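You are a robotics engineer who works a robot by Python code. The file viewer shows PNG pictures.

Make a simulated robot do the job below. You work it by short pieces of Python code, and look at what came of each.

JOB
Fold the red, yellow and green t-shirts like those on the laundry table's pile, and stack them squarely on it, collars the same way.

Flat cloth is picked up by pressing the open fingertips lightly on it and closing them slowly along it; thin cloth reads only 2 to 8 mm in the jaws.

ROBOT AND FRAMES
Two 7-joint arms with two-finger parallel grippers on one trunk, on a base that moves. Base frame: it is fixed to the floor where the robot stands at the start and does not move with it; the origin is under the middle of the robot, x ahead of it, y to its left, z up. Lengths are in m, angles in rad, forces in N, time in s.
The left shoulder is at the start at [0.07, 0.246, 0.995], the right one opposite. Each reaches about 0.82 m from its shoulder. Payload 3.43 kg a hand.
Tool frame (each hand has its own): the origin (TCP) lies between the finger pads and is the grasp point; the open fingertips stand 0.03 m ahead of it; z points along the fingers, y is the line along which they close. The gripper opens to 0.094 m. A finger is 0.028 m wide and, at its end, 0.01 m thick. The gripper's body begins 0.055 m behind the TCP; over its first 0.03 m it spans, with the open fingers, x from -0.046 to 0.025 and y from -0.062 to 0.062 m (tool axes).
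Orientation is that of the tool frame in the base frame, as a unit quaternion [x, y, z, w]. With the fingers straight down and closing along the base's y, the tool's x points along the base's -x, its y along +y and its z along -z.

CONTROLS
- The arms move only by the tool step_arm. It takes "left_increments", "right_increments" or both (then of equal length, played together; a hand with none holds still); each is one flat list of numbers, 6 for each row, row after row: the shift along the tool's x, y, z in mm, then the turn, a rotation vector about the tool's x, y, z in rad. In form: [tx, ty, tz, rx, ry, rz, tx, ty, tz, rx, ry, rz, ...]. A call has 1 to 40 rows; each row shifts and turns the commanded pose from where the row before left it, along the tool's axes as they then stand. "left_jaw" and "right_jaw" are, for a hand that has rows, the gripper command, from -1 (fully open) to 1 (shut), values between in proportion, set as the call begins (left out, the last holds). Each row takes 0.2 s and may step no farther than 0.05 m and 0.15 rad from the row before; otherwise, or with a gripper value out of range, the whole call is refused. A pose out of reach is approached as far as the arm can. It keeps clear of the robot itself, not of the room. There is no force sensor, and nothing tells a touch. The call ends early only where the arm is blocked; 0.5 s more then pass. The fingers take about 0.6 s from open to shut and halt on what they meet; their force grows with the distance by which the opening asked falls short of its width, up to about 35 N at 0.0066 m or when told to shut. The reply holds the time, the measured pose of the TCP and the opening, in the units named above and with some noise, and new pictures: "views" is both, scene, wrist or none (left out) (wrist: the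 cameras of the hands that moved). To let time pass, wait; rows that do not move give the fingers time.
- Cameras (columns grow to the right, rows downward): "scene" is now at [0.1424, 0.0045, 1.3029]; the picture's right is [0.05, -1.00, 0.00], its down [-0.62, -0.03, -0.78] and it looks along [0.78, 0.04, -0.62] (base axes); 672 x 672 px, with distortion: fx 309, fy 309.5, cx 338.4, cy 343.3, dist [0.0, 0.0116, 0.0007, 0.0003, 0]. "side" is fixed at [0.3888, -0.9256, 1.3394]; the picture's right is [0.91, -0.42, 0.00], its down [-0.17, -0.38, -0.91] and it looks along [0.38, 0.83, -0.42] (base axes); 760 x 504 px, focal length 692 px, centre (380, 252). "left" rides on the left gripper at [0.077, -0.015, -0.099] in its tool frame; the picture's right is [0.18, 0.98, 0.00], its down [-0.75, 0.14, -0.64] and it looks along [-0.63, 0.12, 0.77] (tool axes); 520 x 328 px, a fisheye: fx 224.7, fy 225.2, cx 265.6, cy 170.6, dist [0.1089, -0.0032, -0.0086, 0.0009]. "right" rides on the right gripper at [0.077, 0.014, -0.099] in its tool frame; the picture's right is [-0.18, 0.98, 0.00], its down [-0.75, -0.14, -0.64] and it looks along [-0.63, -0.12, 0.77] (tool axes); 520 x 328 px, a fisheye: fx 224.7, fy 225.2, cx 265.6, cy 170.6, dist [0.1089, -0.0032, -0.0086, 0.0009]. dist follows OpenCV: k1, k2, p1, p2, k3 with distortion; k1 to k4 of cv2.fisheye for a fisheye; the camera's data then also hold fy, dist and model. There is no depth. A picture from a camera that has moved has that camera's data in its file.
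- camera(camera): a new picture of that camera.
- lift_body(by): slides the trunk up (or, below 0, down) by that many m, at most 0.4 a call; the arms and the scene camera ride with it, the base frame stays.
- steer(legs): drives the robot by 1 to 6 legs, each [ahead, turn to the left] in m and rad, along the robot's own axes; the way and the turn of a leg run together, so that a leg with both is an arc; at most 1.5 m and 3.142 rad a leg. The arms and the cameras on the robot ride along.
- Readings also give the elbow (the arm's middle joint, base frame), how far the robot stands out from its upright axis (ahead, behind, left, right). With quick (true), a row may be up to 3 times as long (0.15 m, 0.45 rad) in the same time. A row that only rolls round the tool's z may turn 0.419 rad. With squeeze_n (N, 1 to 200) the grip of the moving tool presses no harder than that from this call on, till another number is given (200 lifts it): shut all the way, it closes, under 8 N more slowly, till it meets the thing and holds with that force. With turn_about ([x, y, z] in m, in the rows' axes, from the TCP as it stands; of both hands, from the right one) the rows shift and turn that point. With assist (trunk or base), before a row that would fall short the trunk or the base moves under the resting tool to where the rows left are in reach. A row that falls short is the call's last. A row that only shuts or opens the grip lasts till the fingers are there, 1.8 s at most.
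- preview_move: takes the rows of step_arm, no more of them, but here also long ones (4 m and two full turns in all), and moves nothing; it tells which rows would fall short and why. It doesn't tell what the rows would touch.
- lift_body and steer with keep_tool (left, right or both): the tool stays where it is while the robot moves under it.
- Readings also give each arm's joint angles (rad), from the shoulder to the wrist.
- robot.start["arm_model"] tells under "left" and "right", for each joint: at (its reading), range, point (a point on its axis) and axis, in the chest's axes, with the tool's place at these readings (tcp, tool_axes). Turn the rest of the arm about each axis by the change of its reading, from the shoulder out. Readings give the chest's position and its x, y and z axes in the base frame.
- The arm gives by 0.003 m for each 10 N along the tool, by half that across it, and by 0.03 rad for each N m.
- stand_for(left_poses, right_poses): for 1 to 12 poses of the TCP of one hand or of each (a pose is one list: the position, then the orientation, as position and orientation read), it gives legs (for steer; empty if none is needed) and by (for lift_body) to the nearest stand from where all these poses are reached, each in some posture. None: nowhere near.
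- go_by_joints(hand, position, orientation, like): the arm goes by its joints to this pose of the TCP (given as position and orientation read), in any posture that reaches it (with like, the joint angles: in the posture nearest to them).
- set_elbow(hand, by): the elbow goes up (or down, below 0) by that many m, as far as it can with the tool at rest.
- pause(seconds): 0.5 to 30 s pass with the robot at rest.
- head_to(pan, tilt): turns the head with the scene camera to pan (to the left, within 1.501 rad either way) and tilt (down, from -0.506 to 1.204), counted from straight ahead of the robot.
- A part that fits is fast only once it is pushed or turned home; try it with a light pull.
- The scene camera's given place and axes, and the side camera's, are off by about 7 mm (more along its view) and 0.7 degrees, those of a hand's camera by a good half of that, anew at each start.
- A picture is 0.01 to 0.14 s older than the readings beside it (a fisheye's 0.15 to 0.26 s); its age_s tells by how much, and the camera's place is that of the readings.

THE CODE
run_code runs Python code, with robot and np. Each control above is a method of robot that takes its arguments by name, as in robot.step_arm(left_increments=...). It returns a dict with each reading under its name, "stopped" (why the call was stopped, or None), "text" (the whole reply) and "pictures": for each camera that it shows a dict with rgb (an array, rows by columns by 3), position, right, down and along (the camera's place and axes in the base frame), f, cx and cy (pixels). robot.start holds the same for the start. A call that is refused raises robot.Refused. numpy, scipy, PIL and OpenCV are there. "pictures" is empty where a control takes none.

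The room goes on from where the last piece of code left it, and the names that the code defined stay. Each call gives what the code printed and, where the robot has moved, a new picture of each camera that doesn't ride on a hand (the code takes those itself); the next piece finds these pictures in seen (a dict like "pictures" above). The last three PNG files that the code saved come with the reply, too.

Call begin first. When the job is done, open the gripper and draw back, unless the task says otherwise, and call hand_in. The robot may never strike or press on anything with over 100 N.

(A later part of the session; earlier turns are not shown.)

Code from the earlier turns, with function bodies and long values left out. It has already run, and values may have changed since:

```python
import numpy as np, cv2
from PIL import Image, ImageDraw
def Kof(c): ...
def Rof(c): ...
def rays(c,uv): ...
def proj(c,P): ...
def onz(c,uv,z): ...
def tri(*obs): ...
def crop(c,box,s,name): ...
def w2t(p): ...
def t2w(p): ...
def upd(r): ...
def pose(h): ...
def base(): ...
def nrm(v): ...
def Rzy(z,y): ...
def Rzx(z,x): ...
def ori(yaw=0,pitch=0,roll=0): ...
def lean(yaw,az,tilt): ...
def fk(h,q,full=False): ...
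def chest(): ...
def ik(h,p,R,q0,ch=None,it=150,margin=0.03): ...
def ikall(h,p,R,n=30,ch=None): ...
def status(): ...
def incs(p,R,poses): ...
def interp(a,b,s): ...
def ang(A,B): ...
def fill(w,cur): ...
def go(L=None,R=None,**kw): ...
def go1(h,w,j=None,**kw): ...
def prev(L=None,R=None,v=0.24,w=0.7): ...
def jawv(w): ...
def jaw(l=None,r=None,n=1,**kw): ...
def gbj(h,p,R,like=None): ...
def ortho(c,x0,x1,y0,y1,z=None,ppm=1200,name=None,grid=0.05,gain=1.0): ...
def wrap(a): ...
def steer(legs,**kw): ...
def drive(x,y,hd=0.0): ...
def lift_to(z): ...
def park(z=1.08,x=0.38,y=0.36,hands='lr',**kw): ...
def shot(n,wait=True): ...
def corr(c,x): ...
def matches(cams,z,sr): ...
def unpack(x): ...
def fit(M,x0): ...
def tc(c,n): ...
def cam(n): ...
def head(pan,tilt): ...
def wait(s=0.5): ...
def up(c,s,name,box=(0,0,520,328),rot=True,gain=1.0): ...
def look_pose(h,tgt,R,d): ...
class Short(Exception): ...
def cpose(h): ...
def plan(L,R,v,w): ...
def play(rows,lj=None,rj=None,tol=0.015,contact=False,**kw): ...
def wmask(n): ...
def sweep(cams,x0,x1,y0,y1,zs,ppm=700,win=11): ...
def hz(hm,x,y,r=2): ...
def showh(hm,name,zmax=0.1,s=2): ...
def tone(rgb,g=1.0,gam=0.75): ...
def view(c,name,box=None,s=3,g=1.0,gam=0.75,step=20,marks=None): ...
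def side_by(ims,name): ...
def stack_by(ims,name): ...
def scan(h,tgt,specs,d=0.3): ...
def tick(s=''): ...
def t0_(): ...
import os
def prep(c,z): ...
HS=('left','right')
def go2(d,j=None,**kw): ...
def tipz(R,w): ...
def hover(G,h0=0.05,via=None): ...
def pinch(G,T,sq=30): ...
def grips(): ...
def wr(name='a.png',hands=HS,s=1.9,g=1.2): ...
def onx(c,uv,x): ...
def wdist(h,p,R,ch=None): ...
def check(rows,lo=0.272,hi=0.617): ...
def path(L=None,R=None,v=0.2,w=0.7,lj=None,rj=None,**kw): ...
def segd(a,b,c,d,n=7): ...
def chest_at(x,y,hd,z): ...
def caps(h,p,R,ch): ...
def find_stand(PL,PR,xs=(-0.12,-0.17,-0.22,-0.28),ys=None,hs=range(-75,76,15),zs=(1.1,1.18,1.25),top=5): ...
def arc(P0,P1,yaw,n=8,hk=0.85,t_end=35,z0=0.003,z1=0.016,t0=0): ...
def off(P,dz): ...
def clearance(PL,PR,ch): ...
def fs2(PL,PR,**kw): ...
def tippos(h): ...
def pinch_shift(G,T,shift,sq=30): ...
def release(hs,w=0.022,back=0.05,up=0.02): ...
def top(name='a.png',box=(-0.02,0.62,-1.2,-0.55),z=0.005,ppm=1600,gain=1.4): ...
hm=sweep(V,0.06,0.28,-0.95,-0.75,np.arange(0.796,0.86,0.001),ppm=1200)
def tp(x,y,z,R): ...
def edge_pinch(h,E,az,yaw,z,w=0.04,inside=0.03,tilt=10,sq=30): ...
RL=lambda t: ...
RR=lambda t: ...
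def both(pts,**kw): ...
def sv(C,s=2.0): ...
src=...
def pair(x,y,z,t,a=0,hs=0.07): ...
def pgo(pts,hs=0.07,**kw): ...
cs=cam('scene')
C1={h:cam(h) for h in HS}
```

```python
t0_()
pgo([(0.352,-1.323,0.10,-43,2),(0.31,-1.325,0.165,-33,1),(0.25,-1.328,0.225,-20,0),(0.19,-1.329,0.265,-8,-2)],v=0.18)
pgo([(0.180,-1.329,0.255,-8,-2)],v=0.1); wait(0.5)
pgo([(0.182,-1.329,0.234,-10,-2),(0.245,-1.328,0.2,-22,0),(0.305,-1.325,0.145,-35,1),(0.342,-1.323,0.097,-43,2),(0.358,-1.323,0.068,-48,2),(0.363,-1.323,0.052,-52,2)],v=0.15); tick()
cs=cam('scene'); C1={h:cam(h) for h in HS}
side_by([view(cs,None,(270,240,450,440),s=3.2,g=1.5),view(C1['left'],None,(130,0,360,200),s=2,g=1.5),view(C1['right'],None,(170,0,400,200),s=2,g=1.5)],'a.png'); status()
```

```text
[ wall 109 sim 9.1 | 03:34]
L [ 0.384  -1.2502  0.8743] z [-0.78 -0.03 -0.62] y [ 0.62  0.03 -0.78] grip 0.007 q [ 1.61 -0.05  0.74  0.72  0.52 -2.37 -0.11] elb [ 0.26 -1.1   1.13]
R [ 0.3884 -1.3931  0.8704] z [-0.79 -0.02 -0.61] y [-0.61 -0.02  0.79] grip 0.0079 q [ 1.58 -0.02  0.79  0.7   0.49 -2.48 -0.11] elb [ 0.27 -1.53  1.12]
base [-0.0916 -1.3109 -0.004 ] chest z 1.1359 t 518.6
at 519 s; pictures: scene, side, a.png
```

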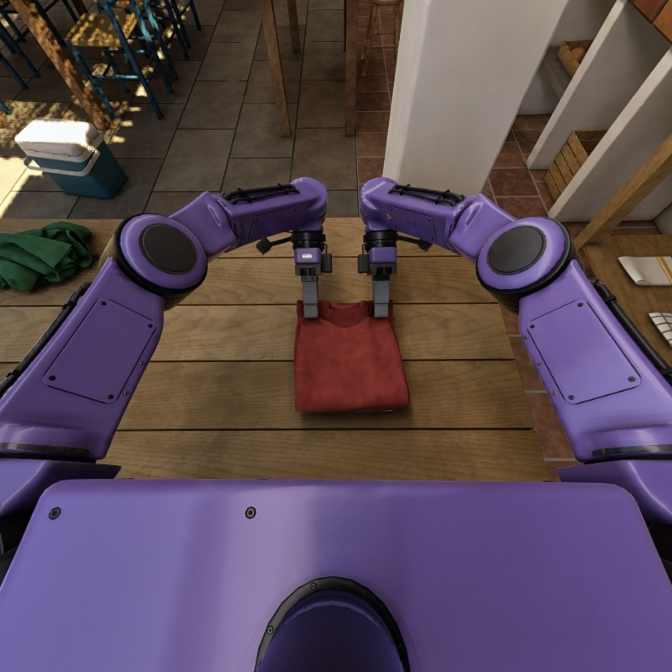

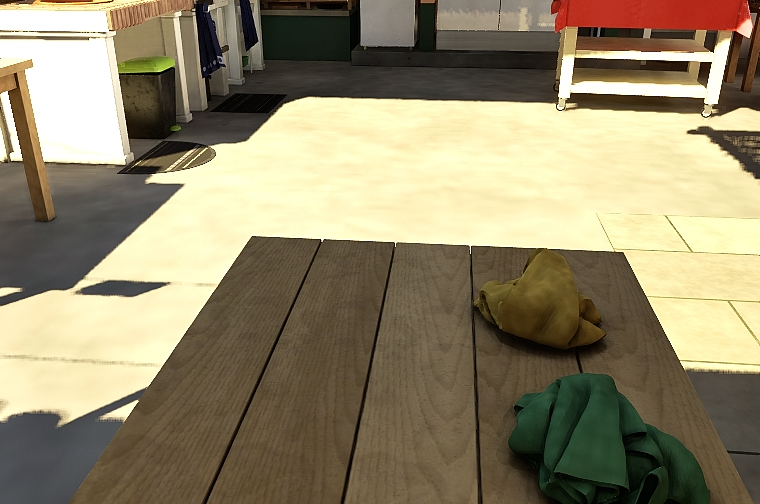

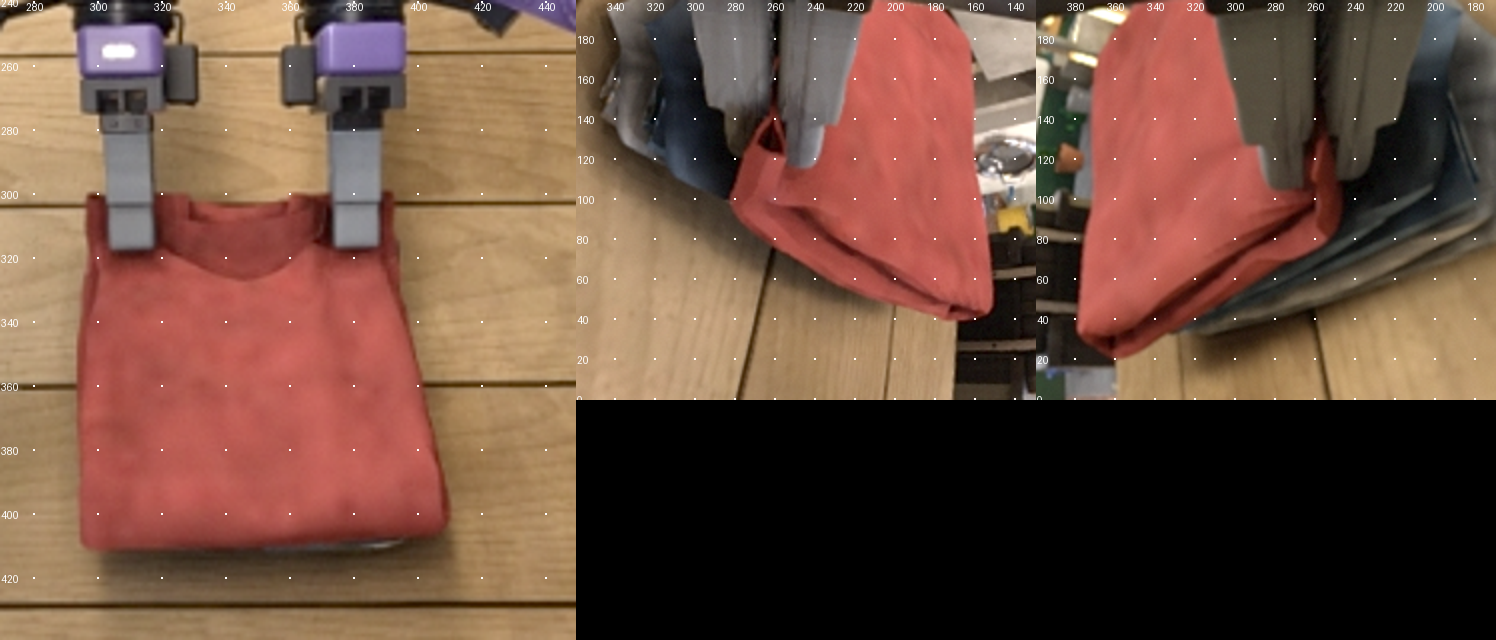

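```python
t0_()
pgo([(0.364,-1.327,0.051,-52,2)],v=0.1)
jaw(l=jawv(0.022),r=jawv(0.022),n=3)
pgo([(0.385,-1.327,0.062,-46,2),(0.41,-1.327,0.082,-38,2),(0.42,-1.327,0.14,-20,2)],v=0.12)
go(L=([0.3,-1.05,1.05],ori(-60)),R=([0.3,-1.6,1.05],ori(60)),v=0.24); tick()
c=top(box=(0.1,0.5,-1.53,-1.13),z=0.055,ppm=2200)
```

```text
[ wall 57 sim 6.3 | 03:35]
at 525 s; pictures: scene, side, a.png
```

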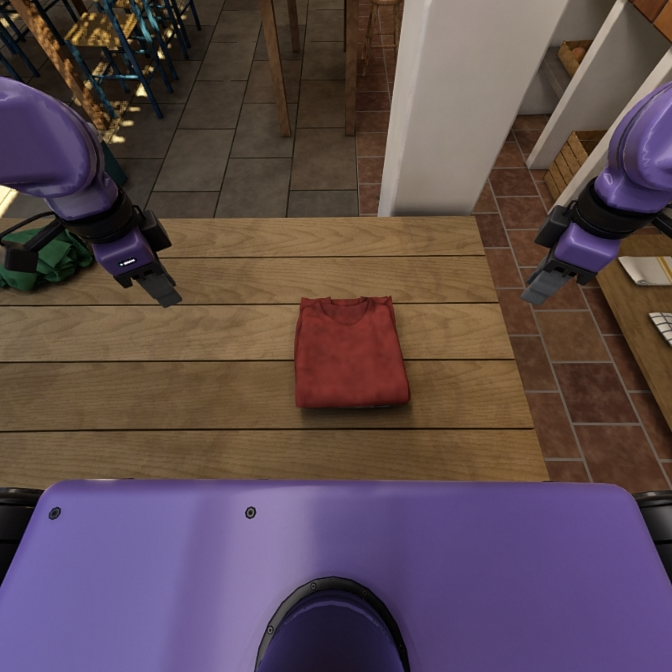

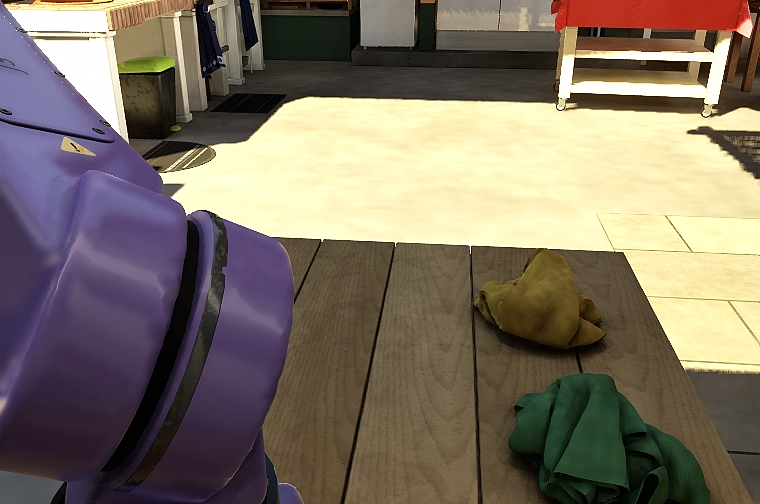

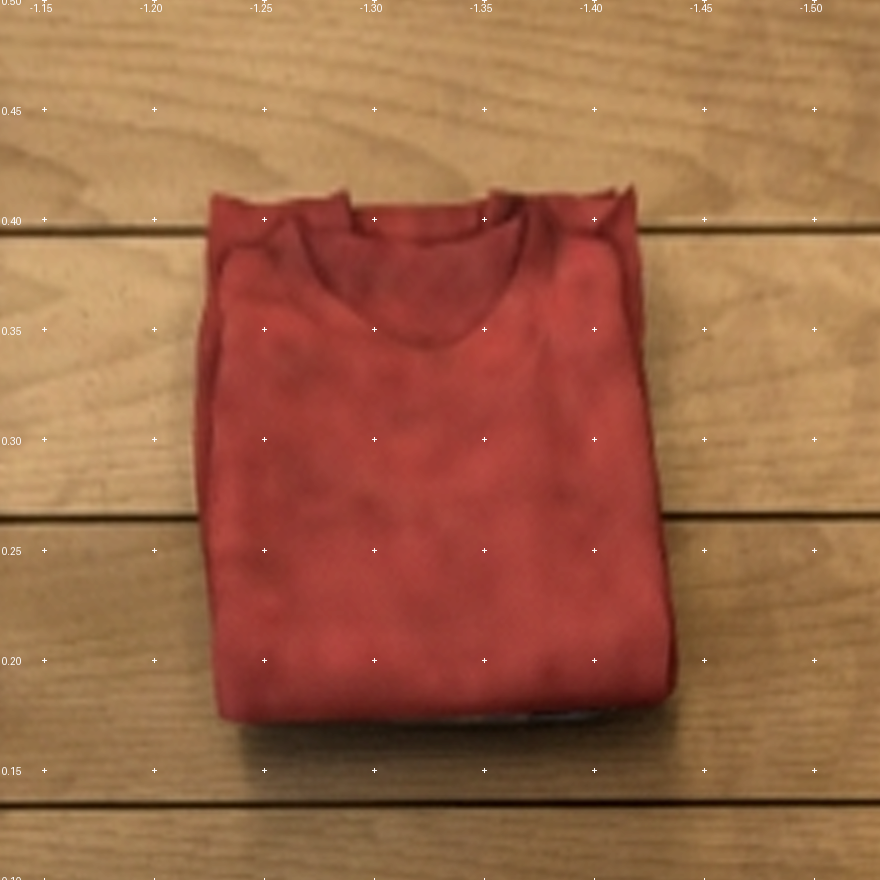

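```python
t0_()
lift_to(1.26); steer([[-0.1,0]])
go(L=look_pose('left',[0.285,-1.26,0.83],ori(-90,45),0.25)); wait(); c1=cam('left')
go(L=([0.2,-1.0,1.08],ori(-40)))
V=scan('right',[0.285,-1.39,0.83],[(90,45,0)],d=0.25)
go(R=([0.2,-1.6,1.08],ori(40)))
stack_by([view(c1,None,(110,20,420,170),s=3.4,g=1.3,step=0),view(V[0],None,(110,20,420,170),s=3.4,g=1.3,step=0)],'a.png'); tick()
```

```text
[ wall 18 sim 14.2 | 03:36]
at 539 s; pictures: scene, side, a.png
```

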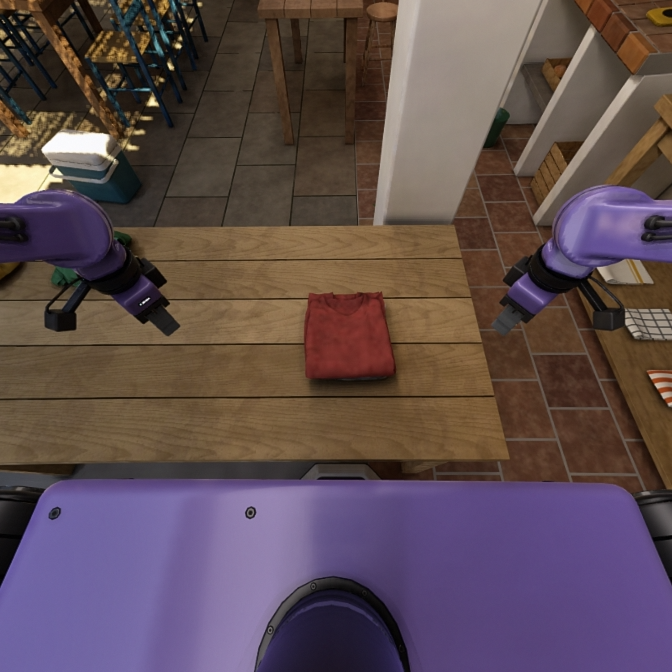

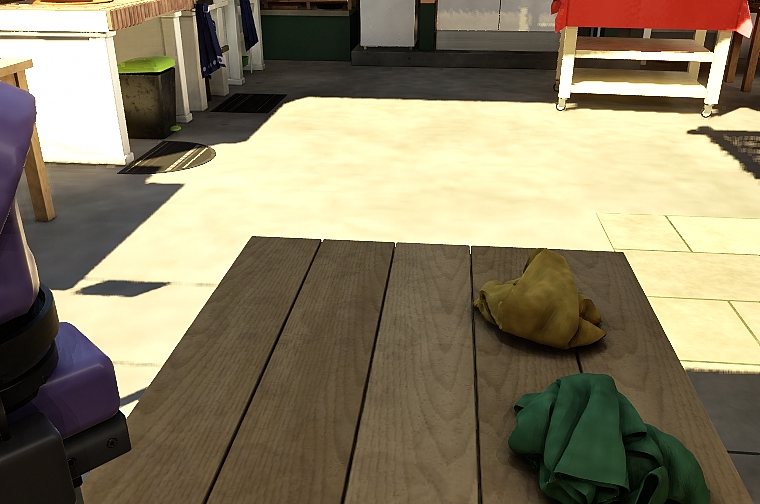

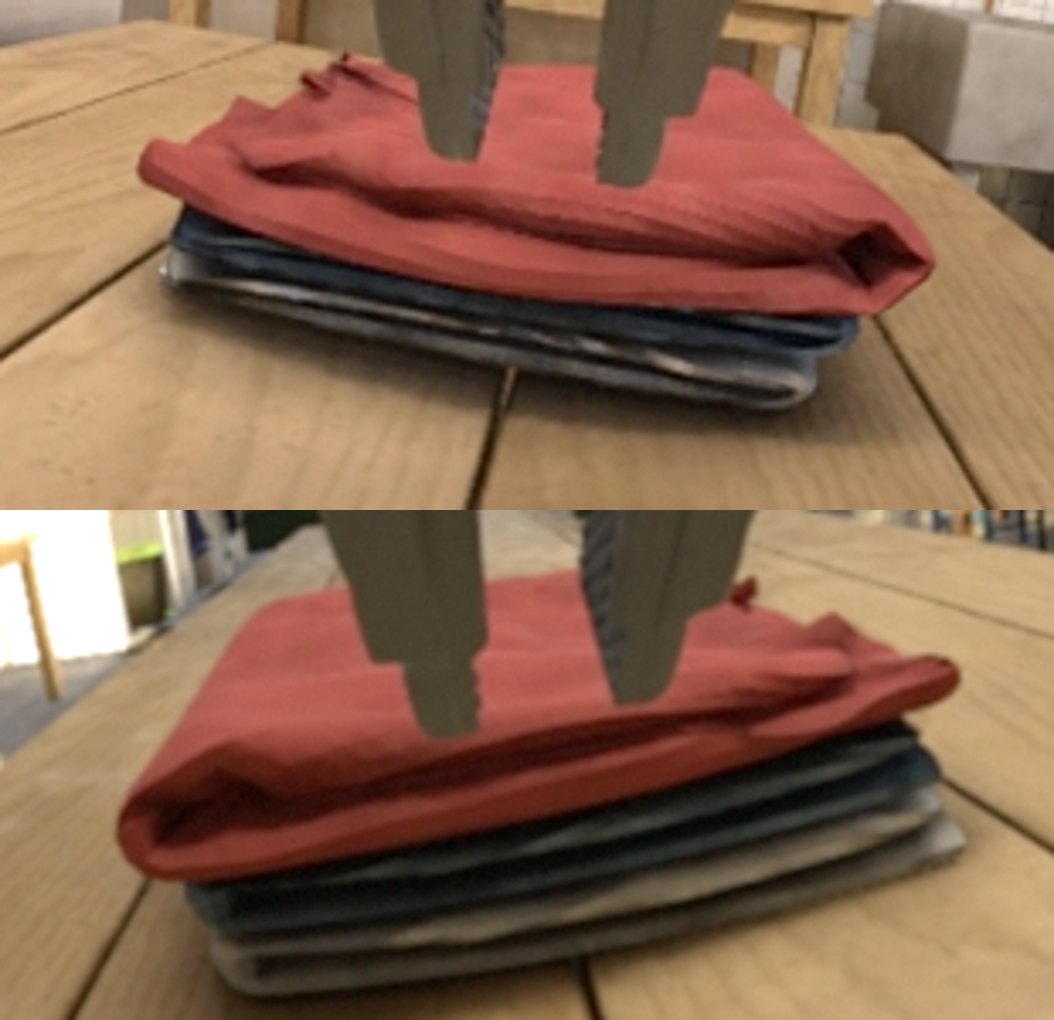

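```python
t0_()
park(z=1.1,x=0.4,y=0.3)
drive(-0.2,-0.45,0); steer([[0.09,0]]); lift_to(1.2)
jaw(l=-1,r=-1)
V=scan('left',[0.54,-0.22,0.84],[(0,30,0),(0,8,0),(-60,20,0),(50,20,0)],d=0.27); tick()
stack_by([view(c,None,(120,0,410,190),s=2.6,g=1.2) for c in V[:2]],'a.png')
stack_by([view(c,None,(120,0,410,190),s=2.6,g=1.2) for c in V[2:]],'b.png')
side_by([Image.open('a.png'),Image.open('b.png')],'a.png'); os.remove('b.png'); status()
```

```text
base [-0.2076 -0.4439 -0.001 ]
[ wall 36 sim 29.1 | 03:37]
L [ 0.4995 -0.2708  0.9819] z [ 0.21  0.26 -0.94] y [-0.76  0.65  0.  ] grip 0.094 q [ 2.21 -0.02  0.34  1.37 -0.52 -0.99  1.86] elb [ 0.2  -0.21  1.35]
R [ 0.2828 -0.7463  1.042 ] z [ 0.  0. -1.] y [0. 1. 0.] grip 0.094 q [ 2.92  0.77  0.1   2.21 -0.65 -1.17  0.92] elb [ 0.03 -0.89  1.4 ]
base [-0.119  -0.4423  0.003 ] chest z 1.2009 t 568.2
at 568 s; pictures: scene, side, a.png
```

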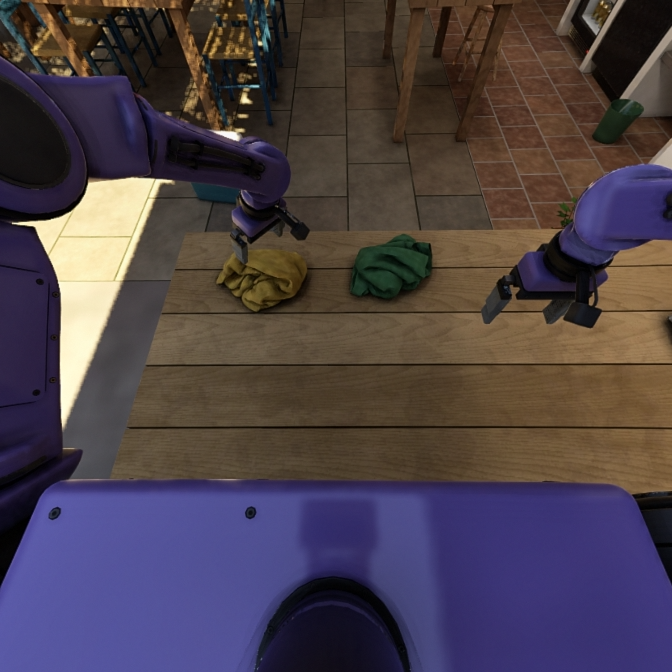

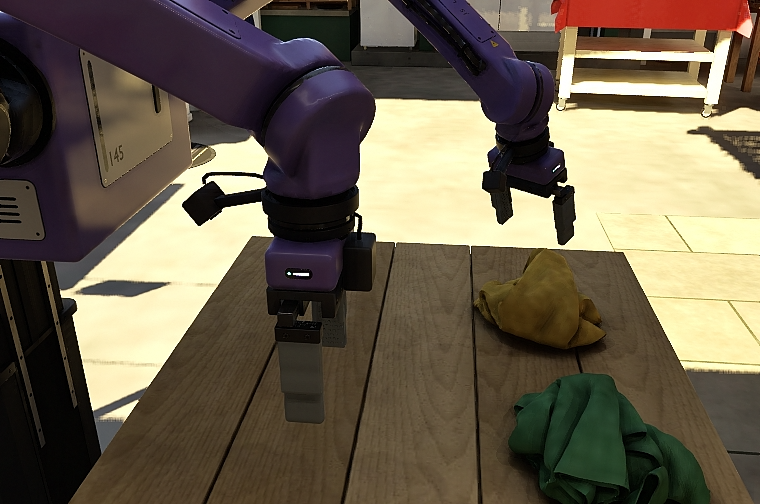

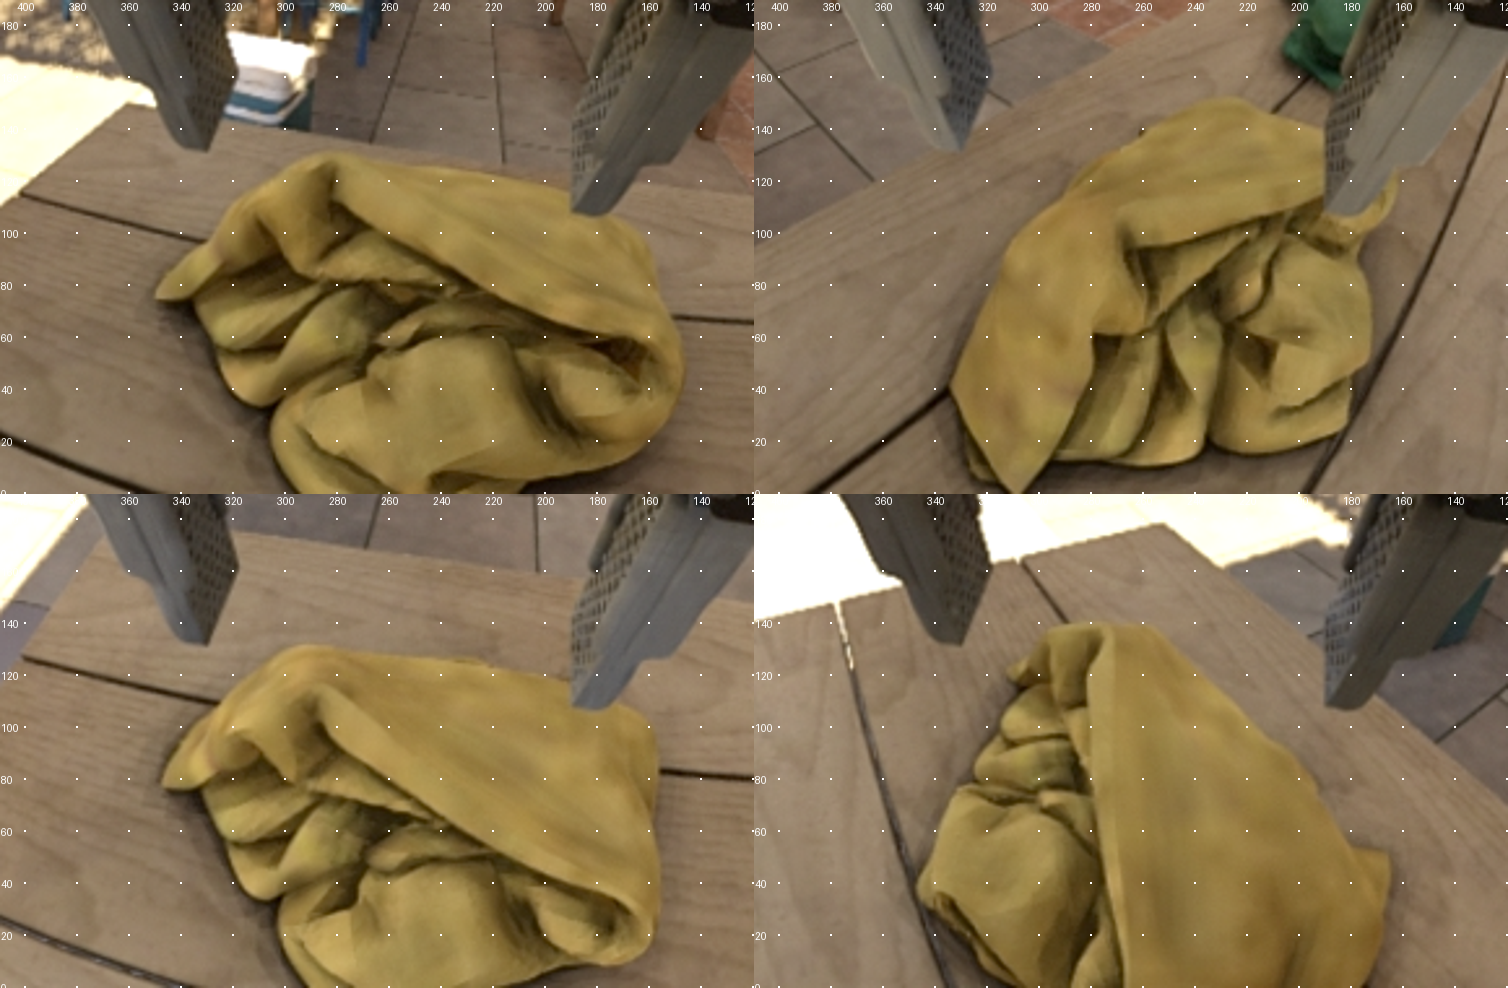

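```python
print(tri((V[0],(349,76)),(V[1],(347,78)),(V[2],(309,1))))
print(tri((V[0],(282,124)),(V[1],(287,114)),(V[2],(268,98))))
V2=scan('left',[0.56,-0.12,0.83],[(-90,15,0),(-50,10,0)],d=0.22)
stack_by([view(c,None,(120,0,410,190),s=2.8,g=1.2) for c in V2],'a.png')
hm=sweep(V+V2,0.44,0.68,-0.34,-0.06,np.arange(0.796,0.92,0.002),ppm=900); showh(hm,'b.png',s=3,zmax=0.1)
```

```text
(array([ 0.5125, -0.1152,  0.8142]), [0.00024257086393399536, 0.0009204815644387512, 0.0009179888922603537])
(array([ 0.5334, -0.191 ,  0.8878]), [0.0010305680068663922, 0.002807984467991432, 0.00319965565009341])
REACH left [0.517 0.513 0.51  0.509 0.51  0.512 0.515 0.521 0.527 0.536 0.545 0.556 0.567 0.58  0.593 0.606 0.619 0.632]
Traceback (most recent call last):
  File "code76", line 4, in <module>
    V2=scan('left',[0.56,-0.12,0.83],[(-90,15,0),(-50,10,0)],d=0.22)
Short
at 568 s; pictures: none, as the robot has not moved
```

```python
V2=scan('left',[0.53,-0.125,0.83],[(-50,20,0),(-10,15,0)],d=0.2)
stack_by([view(c,None,(120,0,410,190),s=2.8,g=1.2) for c in V2],'a.png')
hm=sweep(V+V2,0.44,0.68,-0.34,-0.06,np.arange(0.796,0.92,0.002),ppm=900); showh(hm,'b.png',s=3,zmax=0.1)
```

```text
at 575 s; pictures: scene, side, a.png, b.png
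```

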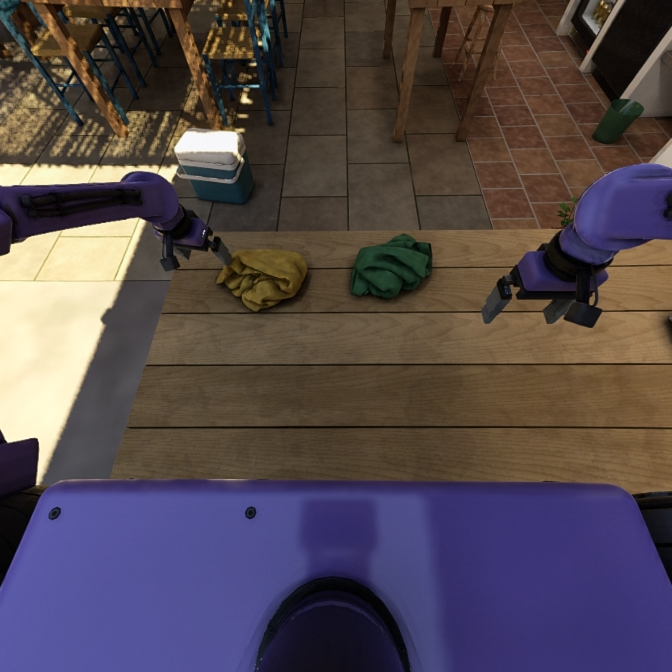

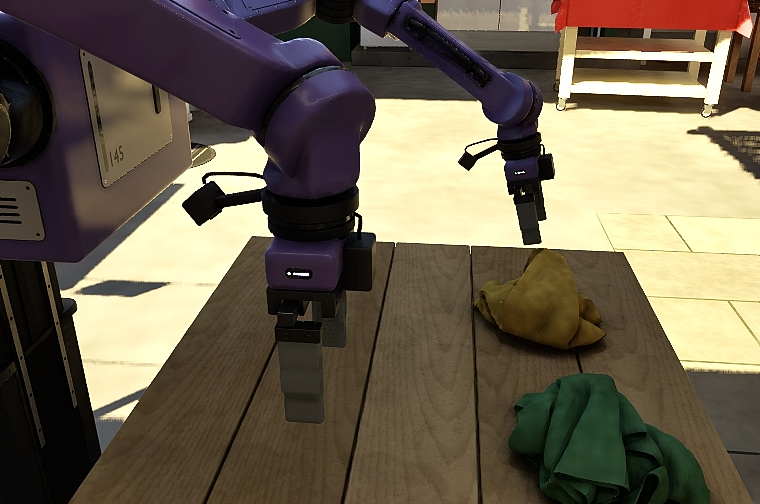

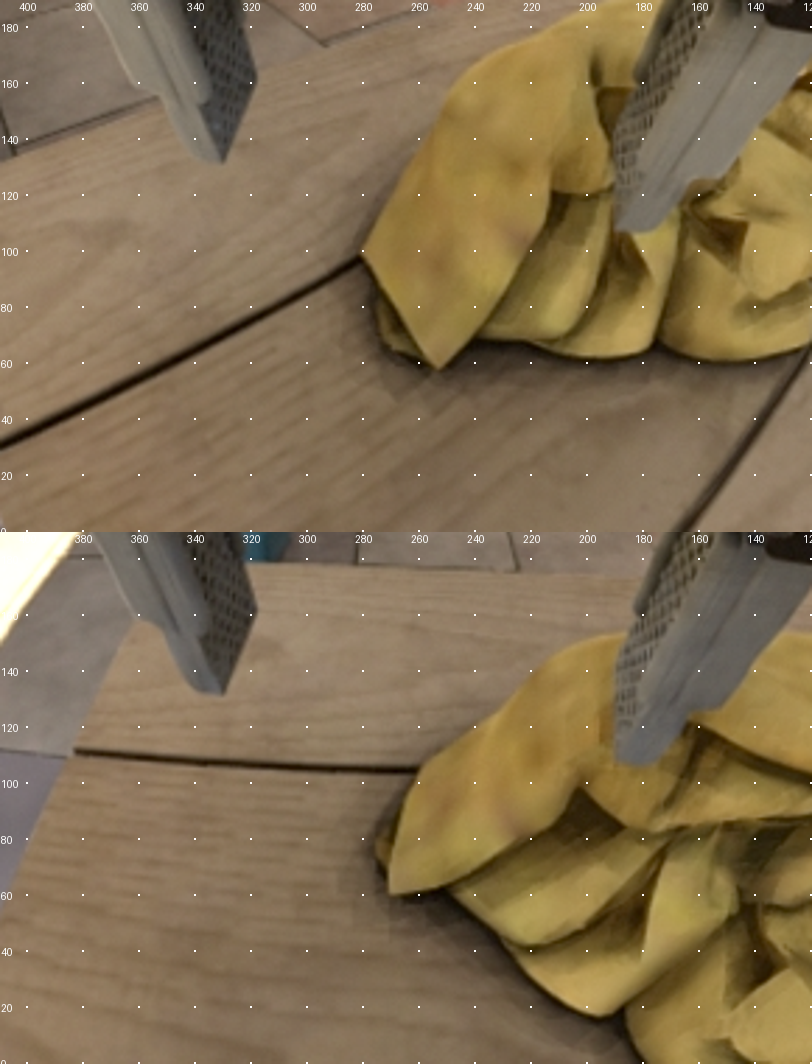

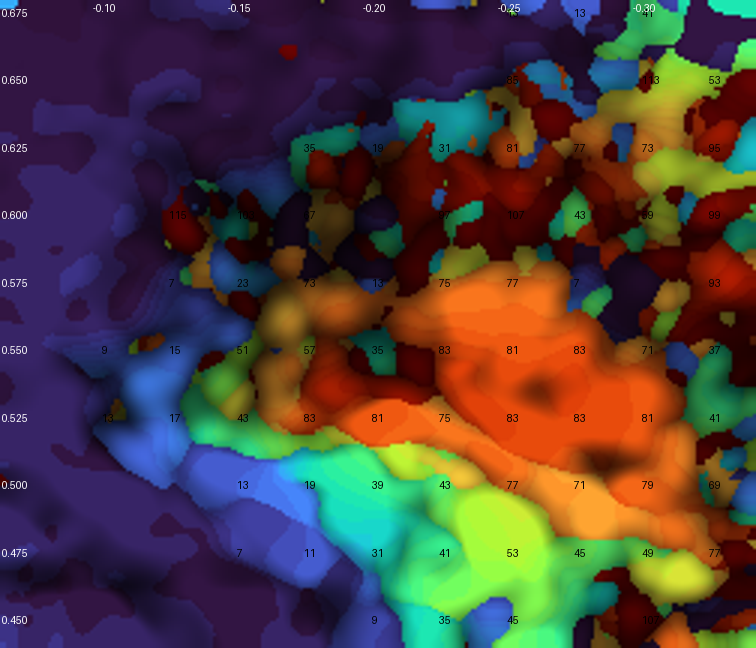

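```python
t0_()
go(L=([0.45,-0.13,1.05],ori(-50,10)),R=[0.28,-0.75,1.15]); lift_to(1.12)
G={'left':(0.535,-0.132,ori(-90),0.07,0.019)}; T=hover(G,h0=0.08,via=0.97)
pinch_shift(G,T,{'left':(0,0)}); wait(0.5); grips(); c1=cam('left')
go(L=([0.48,-0.16,1.02],ori(-90)),v=0.2); c2=cam('left'); grips(); tick()
side_by([view(c,None,(120,0,410,190),s=2.4,g=1.2) for c in (c1,c2)],'a.png')
```

```text
down {'left': array([-0.0004,  0.0013, -0.0004])}
grip {'left': 0.0076, 'right': 0.094}
grip {'left': 0.007, 'right': 0.094}
grip {'left': 0.0069, 'right': 0.094}
[ wall 83 sim 12.0 | 03:39]
at 587 s; pictures: scene, side, a.png
```

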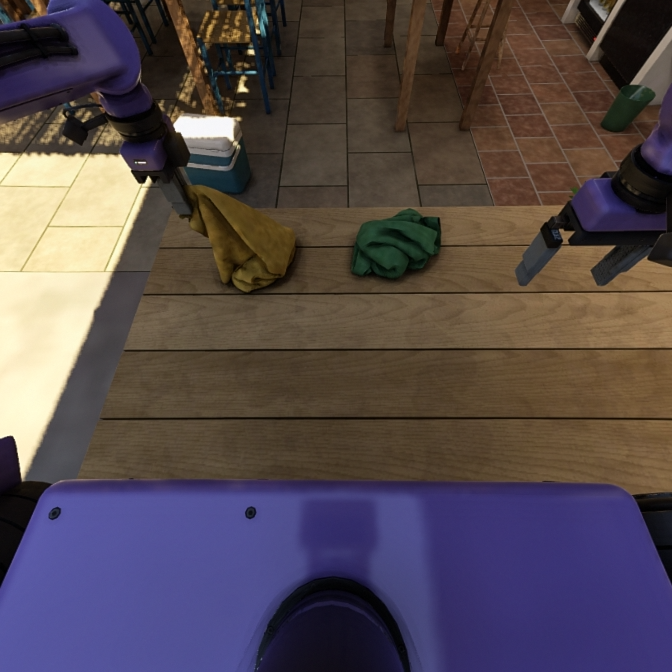

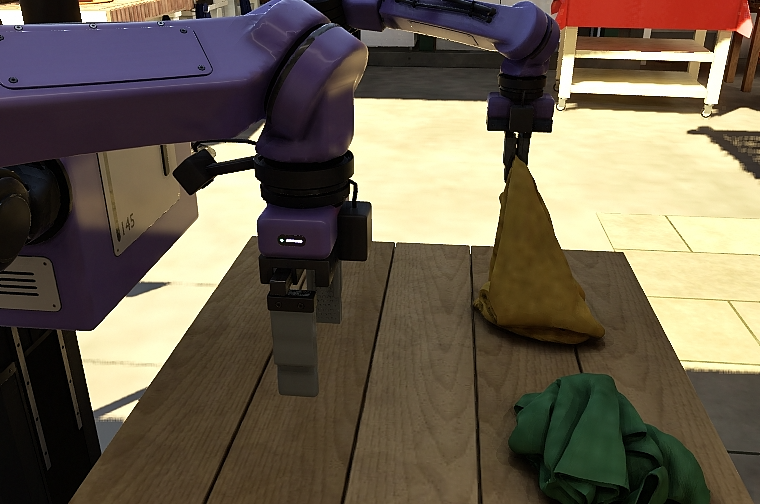

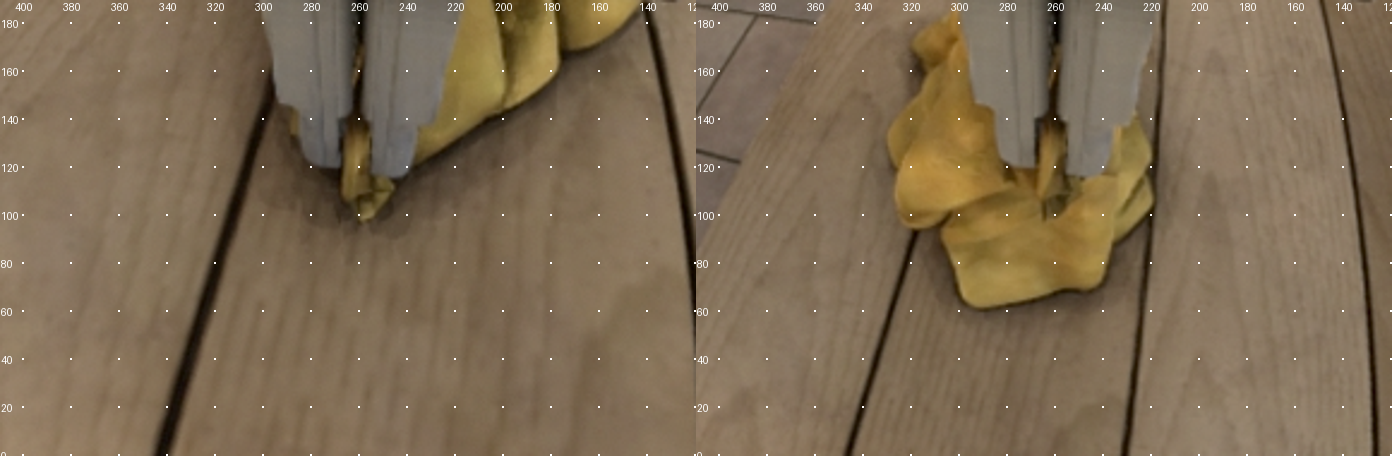

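```python
t0_()
go(R=([0.2,-0.85,1.05],ori(0)),L=([0.42,-0.25,1.2],lean(-90,-30,25)),v=0.24)
lift_to(1.26)
go(L=([0.33,-0.42,1.44],lean(-90,-45,55)),v=0.24); grips(); tick()
cs=head(0,0.85); sd=cam('side')
side_by([view(sd,None,(250,0,560,504),s=2,g=1.6),view(cs,None,(230,20,430,400),s=2.6,g=1.4)],'a.png')
```

```text
grip {'left': 0.0069, 'right': 0.094}
[ wall 41 sim 7.2 | 03:40]
at 595 s; pictures: scene, side, a.png
```

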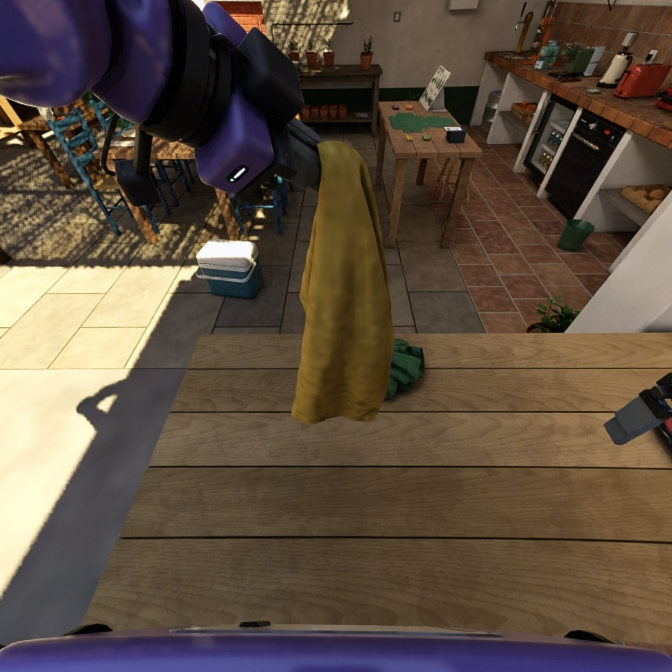

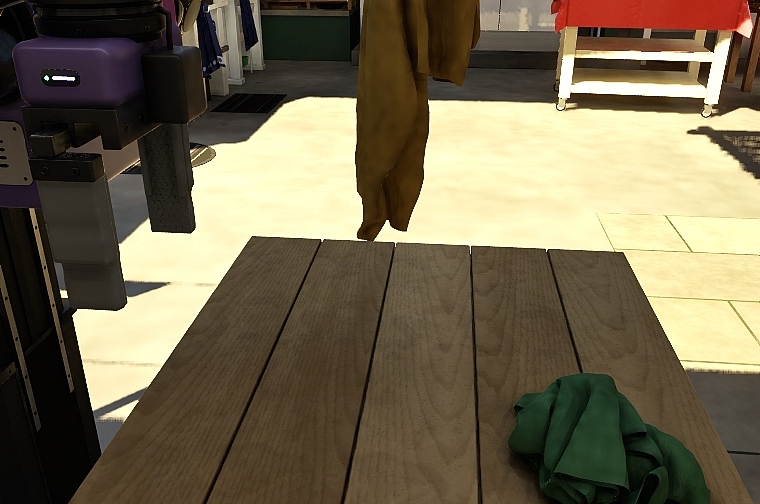

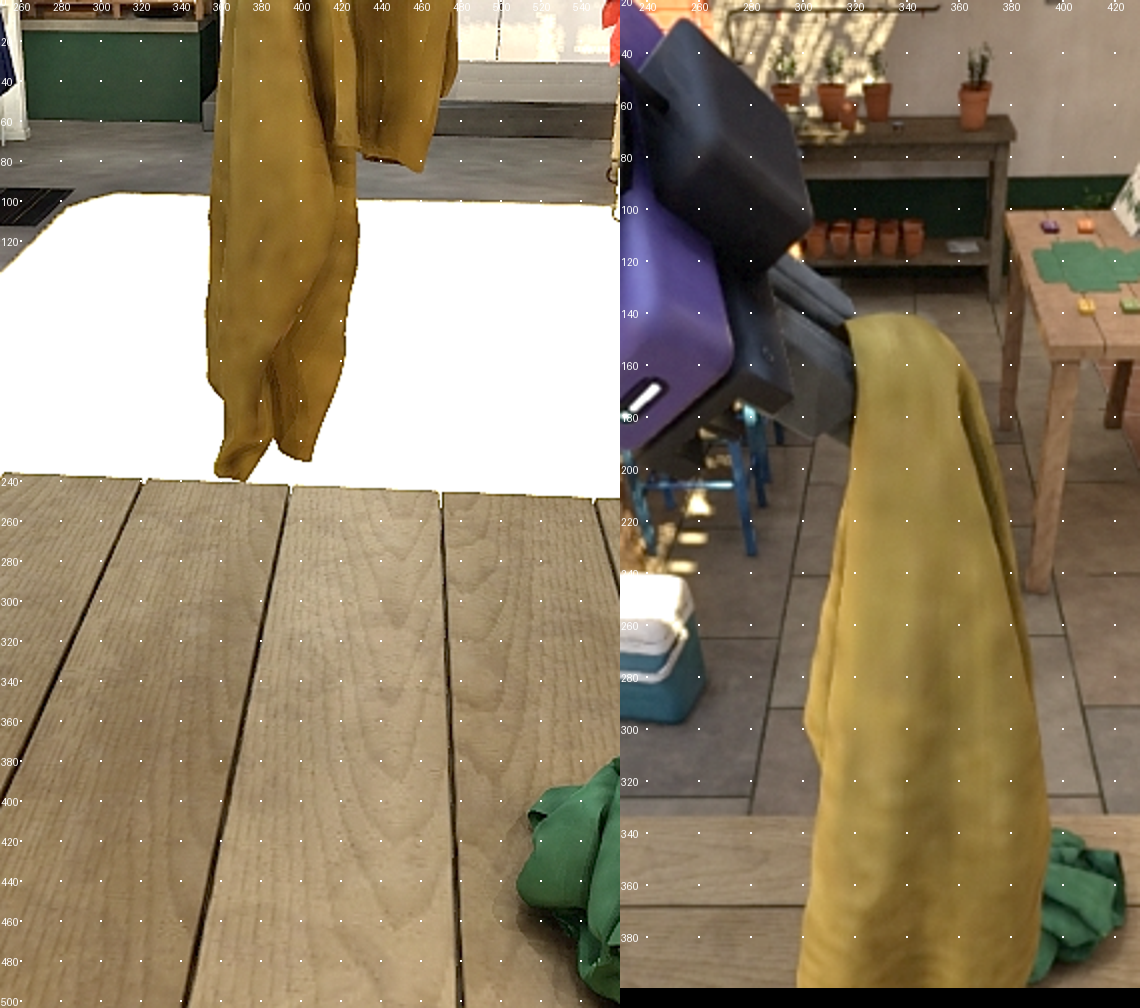

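```python
t0_()
go(L=([0.33,-0.42,1.28],lean(-90,-45,20)),v=0.2); sd1=cam('side'); cs1=cam('scene')
go(L=([0.33,-0.42,1.28],ori(-190,0)),w=0.74); wait(0.5); sd2=cam('side'); cs2=cam('scene'); tick()
side_by([view(s,None,(290,0,510,430),s=2.3,g=1.9) for s in(sd1,sd2)],'a.png')
side_by([view(s,None,(250,260,430,480),s=3.5,g=1.5) for s in(cs1,cs2)],'b.png')
```

```text
[ wall 94 sim 9.0 | 03:43]
at 604 s; pictures: scene, side, a.png, b.png
```

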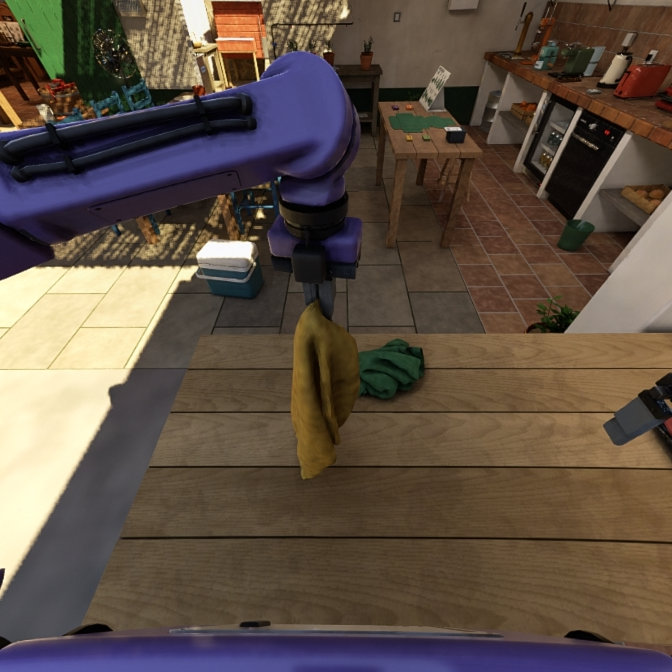

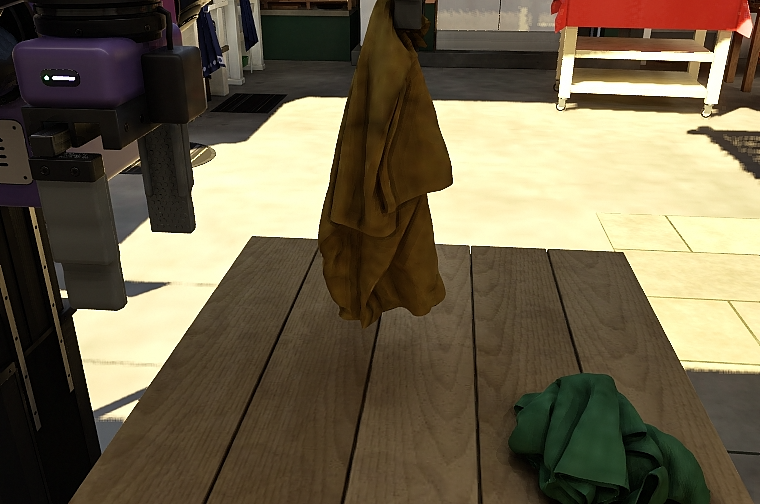

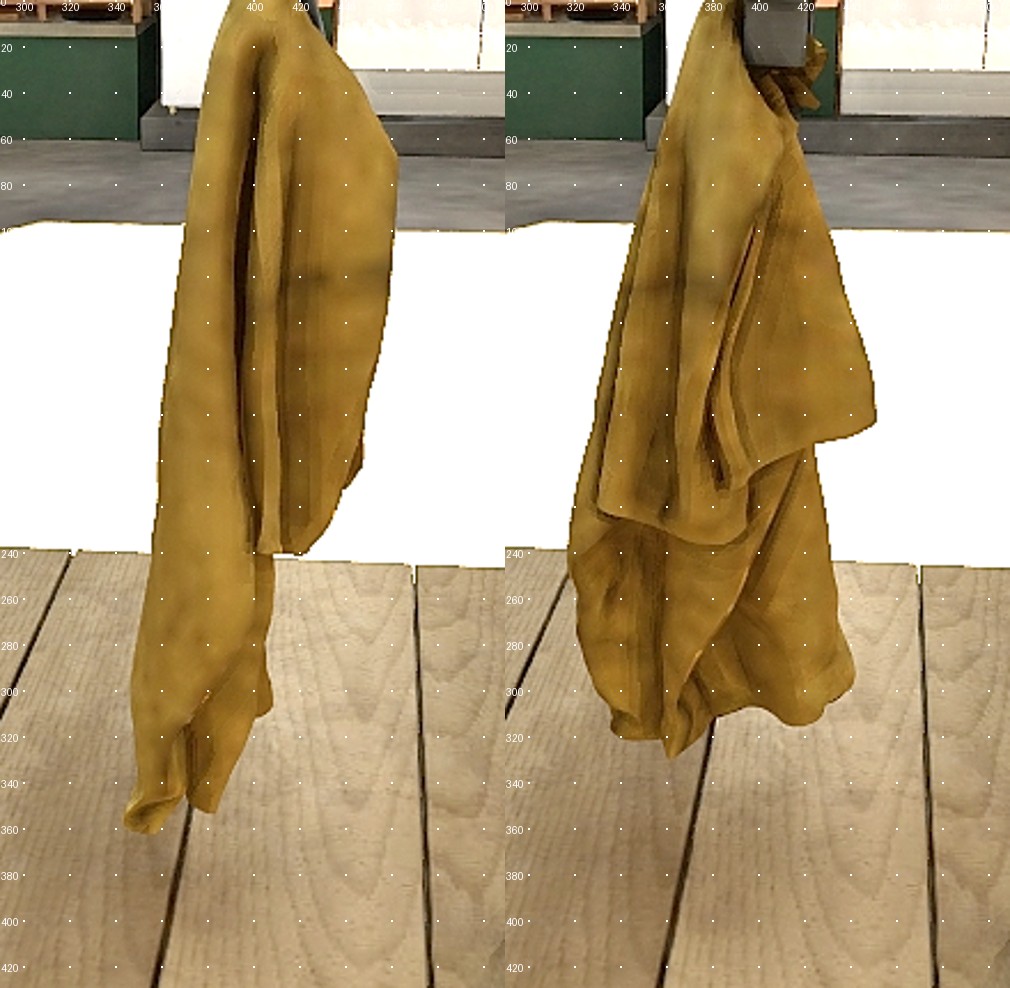

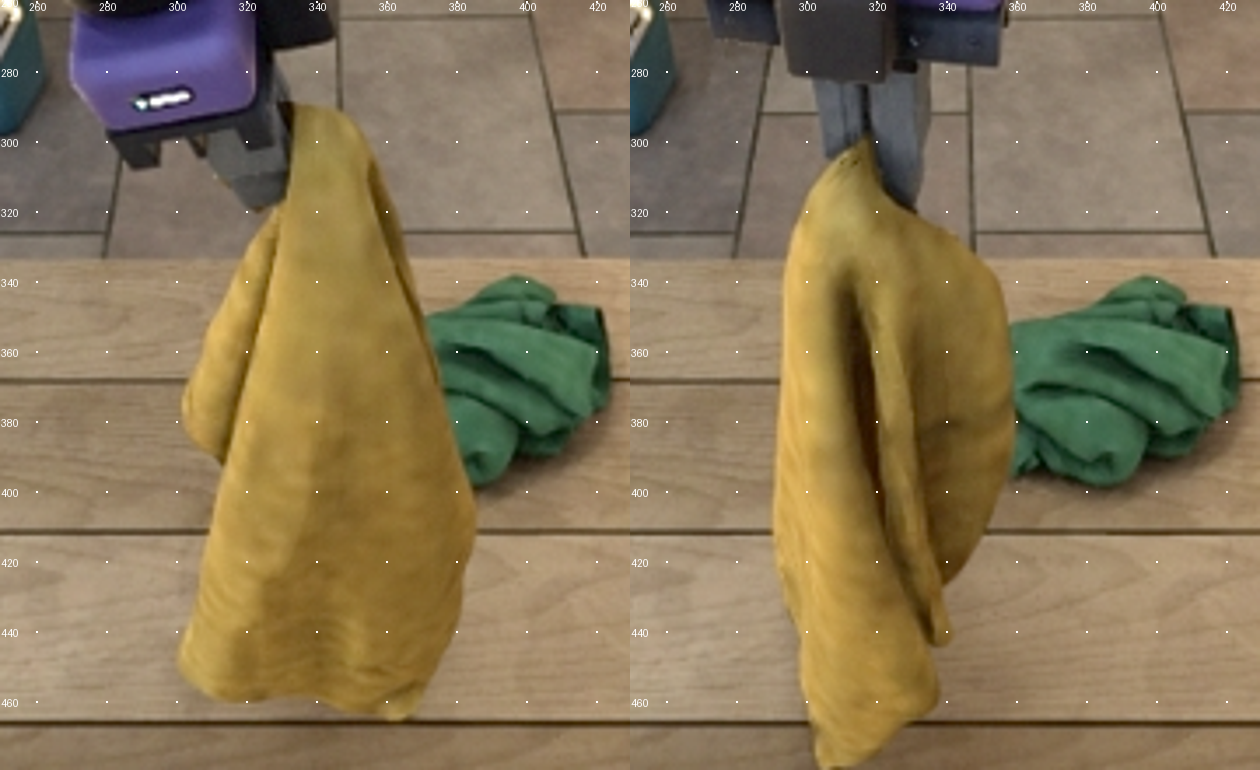

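```python
t0_()
Rl=ori(-180,0)
go(R=([0.2,-1.0,1.08],ori(0)),L=([0.27,-0.66,1.26],Rl),v=0.24)
path(L=[([0.27,-0.64,1.2],Rl),([0.27,-0.45,1.0],Rl),([0.27,-0.26,0.87],Rl)],v=0.24); tick('lay')
jaw(l=-0.3,n=2)
path(L=[([0.27,-0.24,0.97],Rl),([0.25,-0.1,1.05],ori(-110))],v=0.245,w=0.74); tick()
head(0,1.1); c=top(box=(0.05,0.5,-0.8,-0.15),z=0.015,ppm=1800)
```

```text
off left [-0.0056 -0.0287 -0.0028] 0.026
[]
L [ 0.2756 -0.6313  1.2628] z [ 0.01 -0.   -1.  ] y [-0.03 -1.    0.  ] grip 0.0064 q [ 2.2  -0.31  1.47  1.02 -0.25 -2.   -1.18] elb [ 0.17 -0.31  1.41]
R [ 0.2017 -1.0011  1.0797] z [-0. -0. -1.] y [-0.01  1.   -0.  ] grip 0.094 q [ 2.38  2.06  1.06  1.97 -0.87 -2.46  0.91] elb [-0.12 -0.96  1.17]
base [-0.119  -0.4423  0.003 ] chest z 1.26 t 607.3
Traceback (most recent call last):
  File "code81", line 4, in <module>
    go(R=([0.2,-1.0,1.08],ori(0)),L=([0.27,-0.66,1.26],Rl),v=0.24)
    ~~^^^^^^^^^^^^^^^^^^^^^^^^^^^^^^^^^^^^^^^^^^^^^^^^^^^^^^^^^^^^
Short
at 607 s; pictures: scene, side
```

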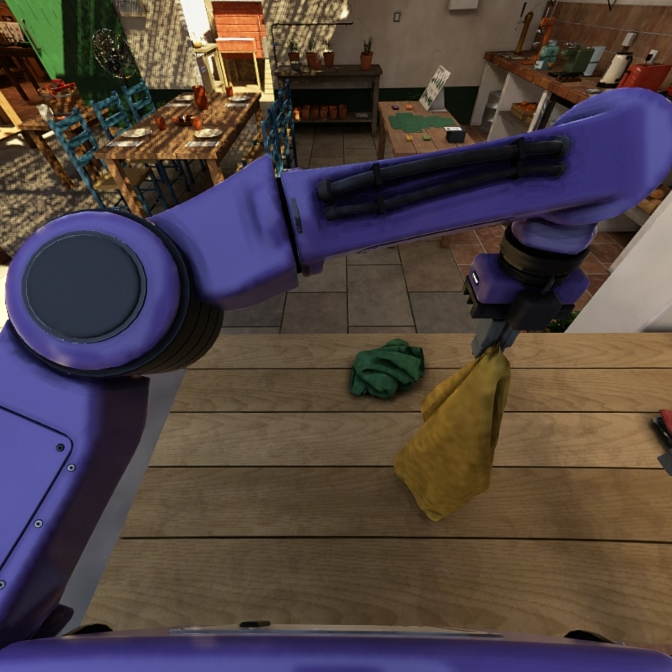

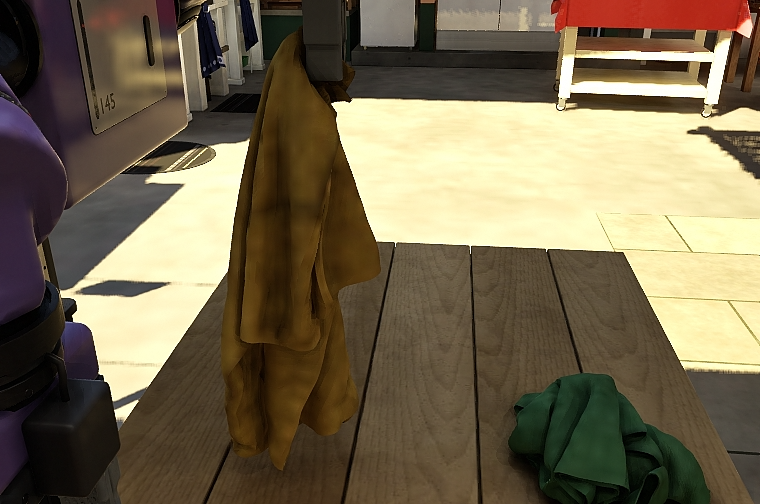

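```python
sd=tc(seen['side'],'side'); view(sd,'b.png',(200,20,420,490),s=2.3,g=2.2)
t0_()
path(L=[([0.27,-0.61,1.2],Rl),([0.27,-0.43,1.0],Rl),([0.27,-0.24,0.87],Rl)],v=0.24); tick('lay')
jaw(l=-0.3,n=2)
path(L=[([0.27,-0.22,0.97],Rl),([0.25,-0.05,1.05],ori(-110))],v=0.245,w=0.74); tick()
head(0,1.1); c=top(box=(0.05,0.5,-0.8,-0.15),z=0.015,ppm=1800)
```

```text
[lay wall 106 sim 6.0 | 03:46]
[ wall 21 sim 4.2 | 03:46]
at 619 s; pictures: scene, side, b.png, a.png
```

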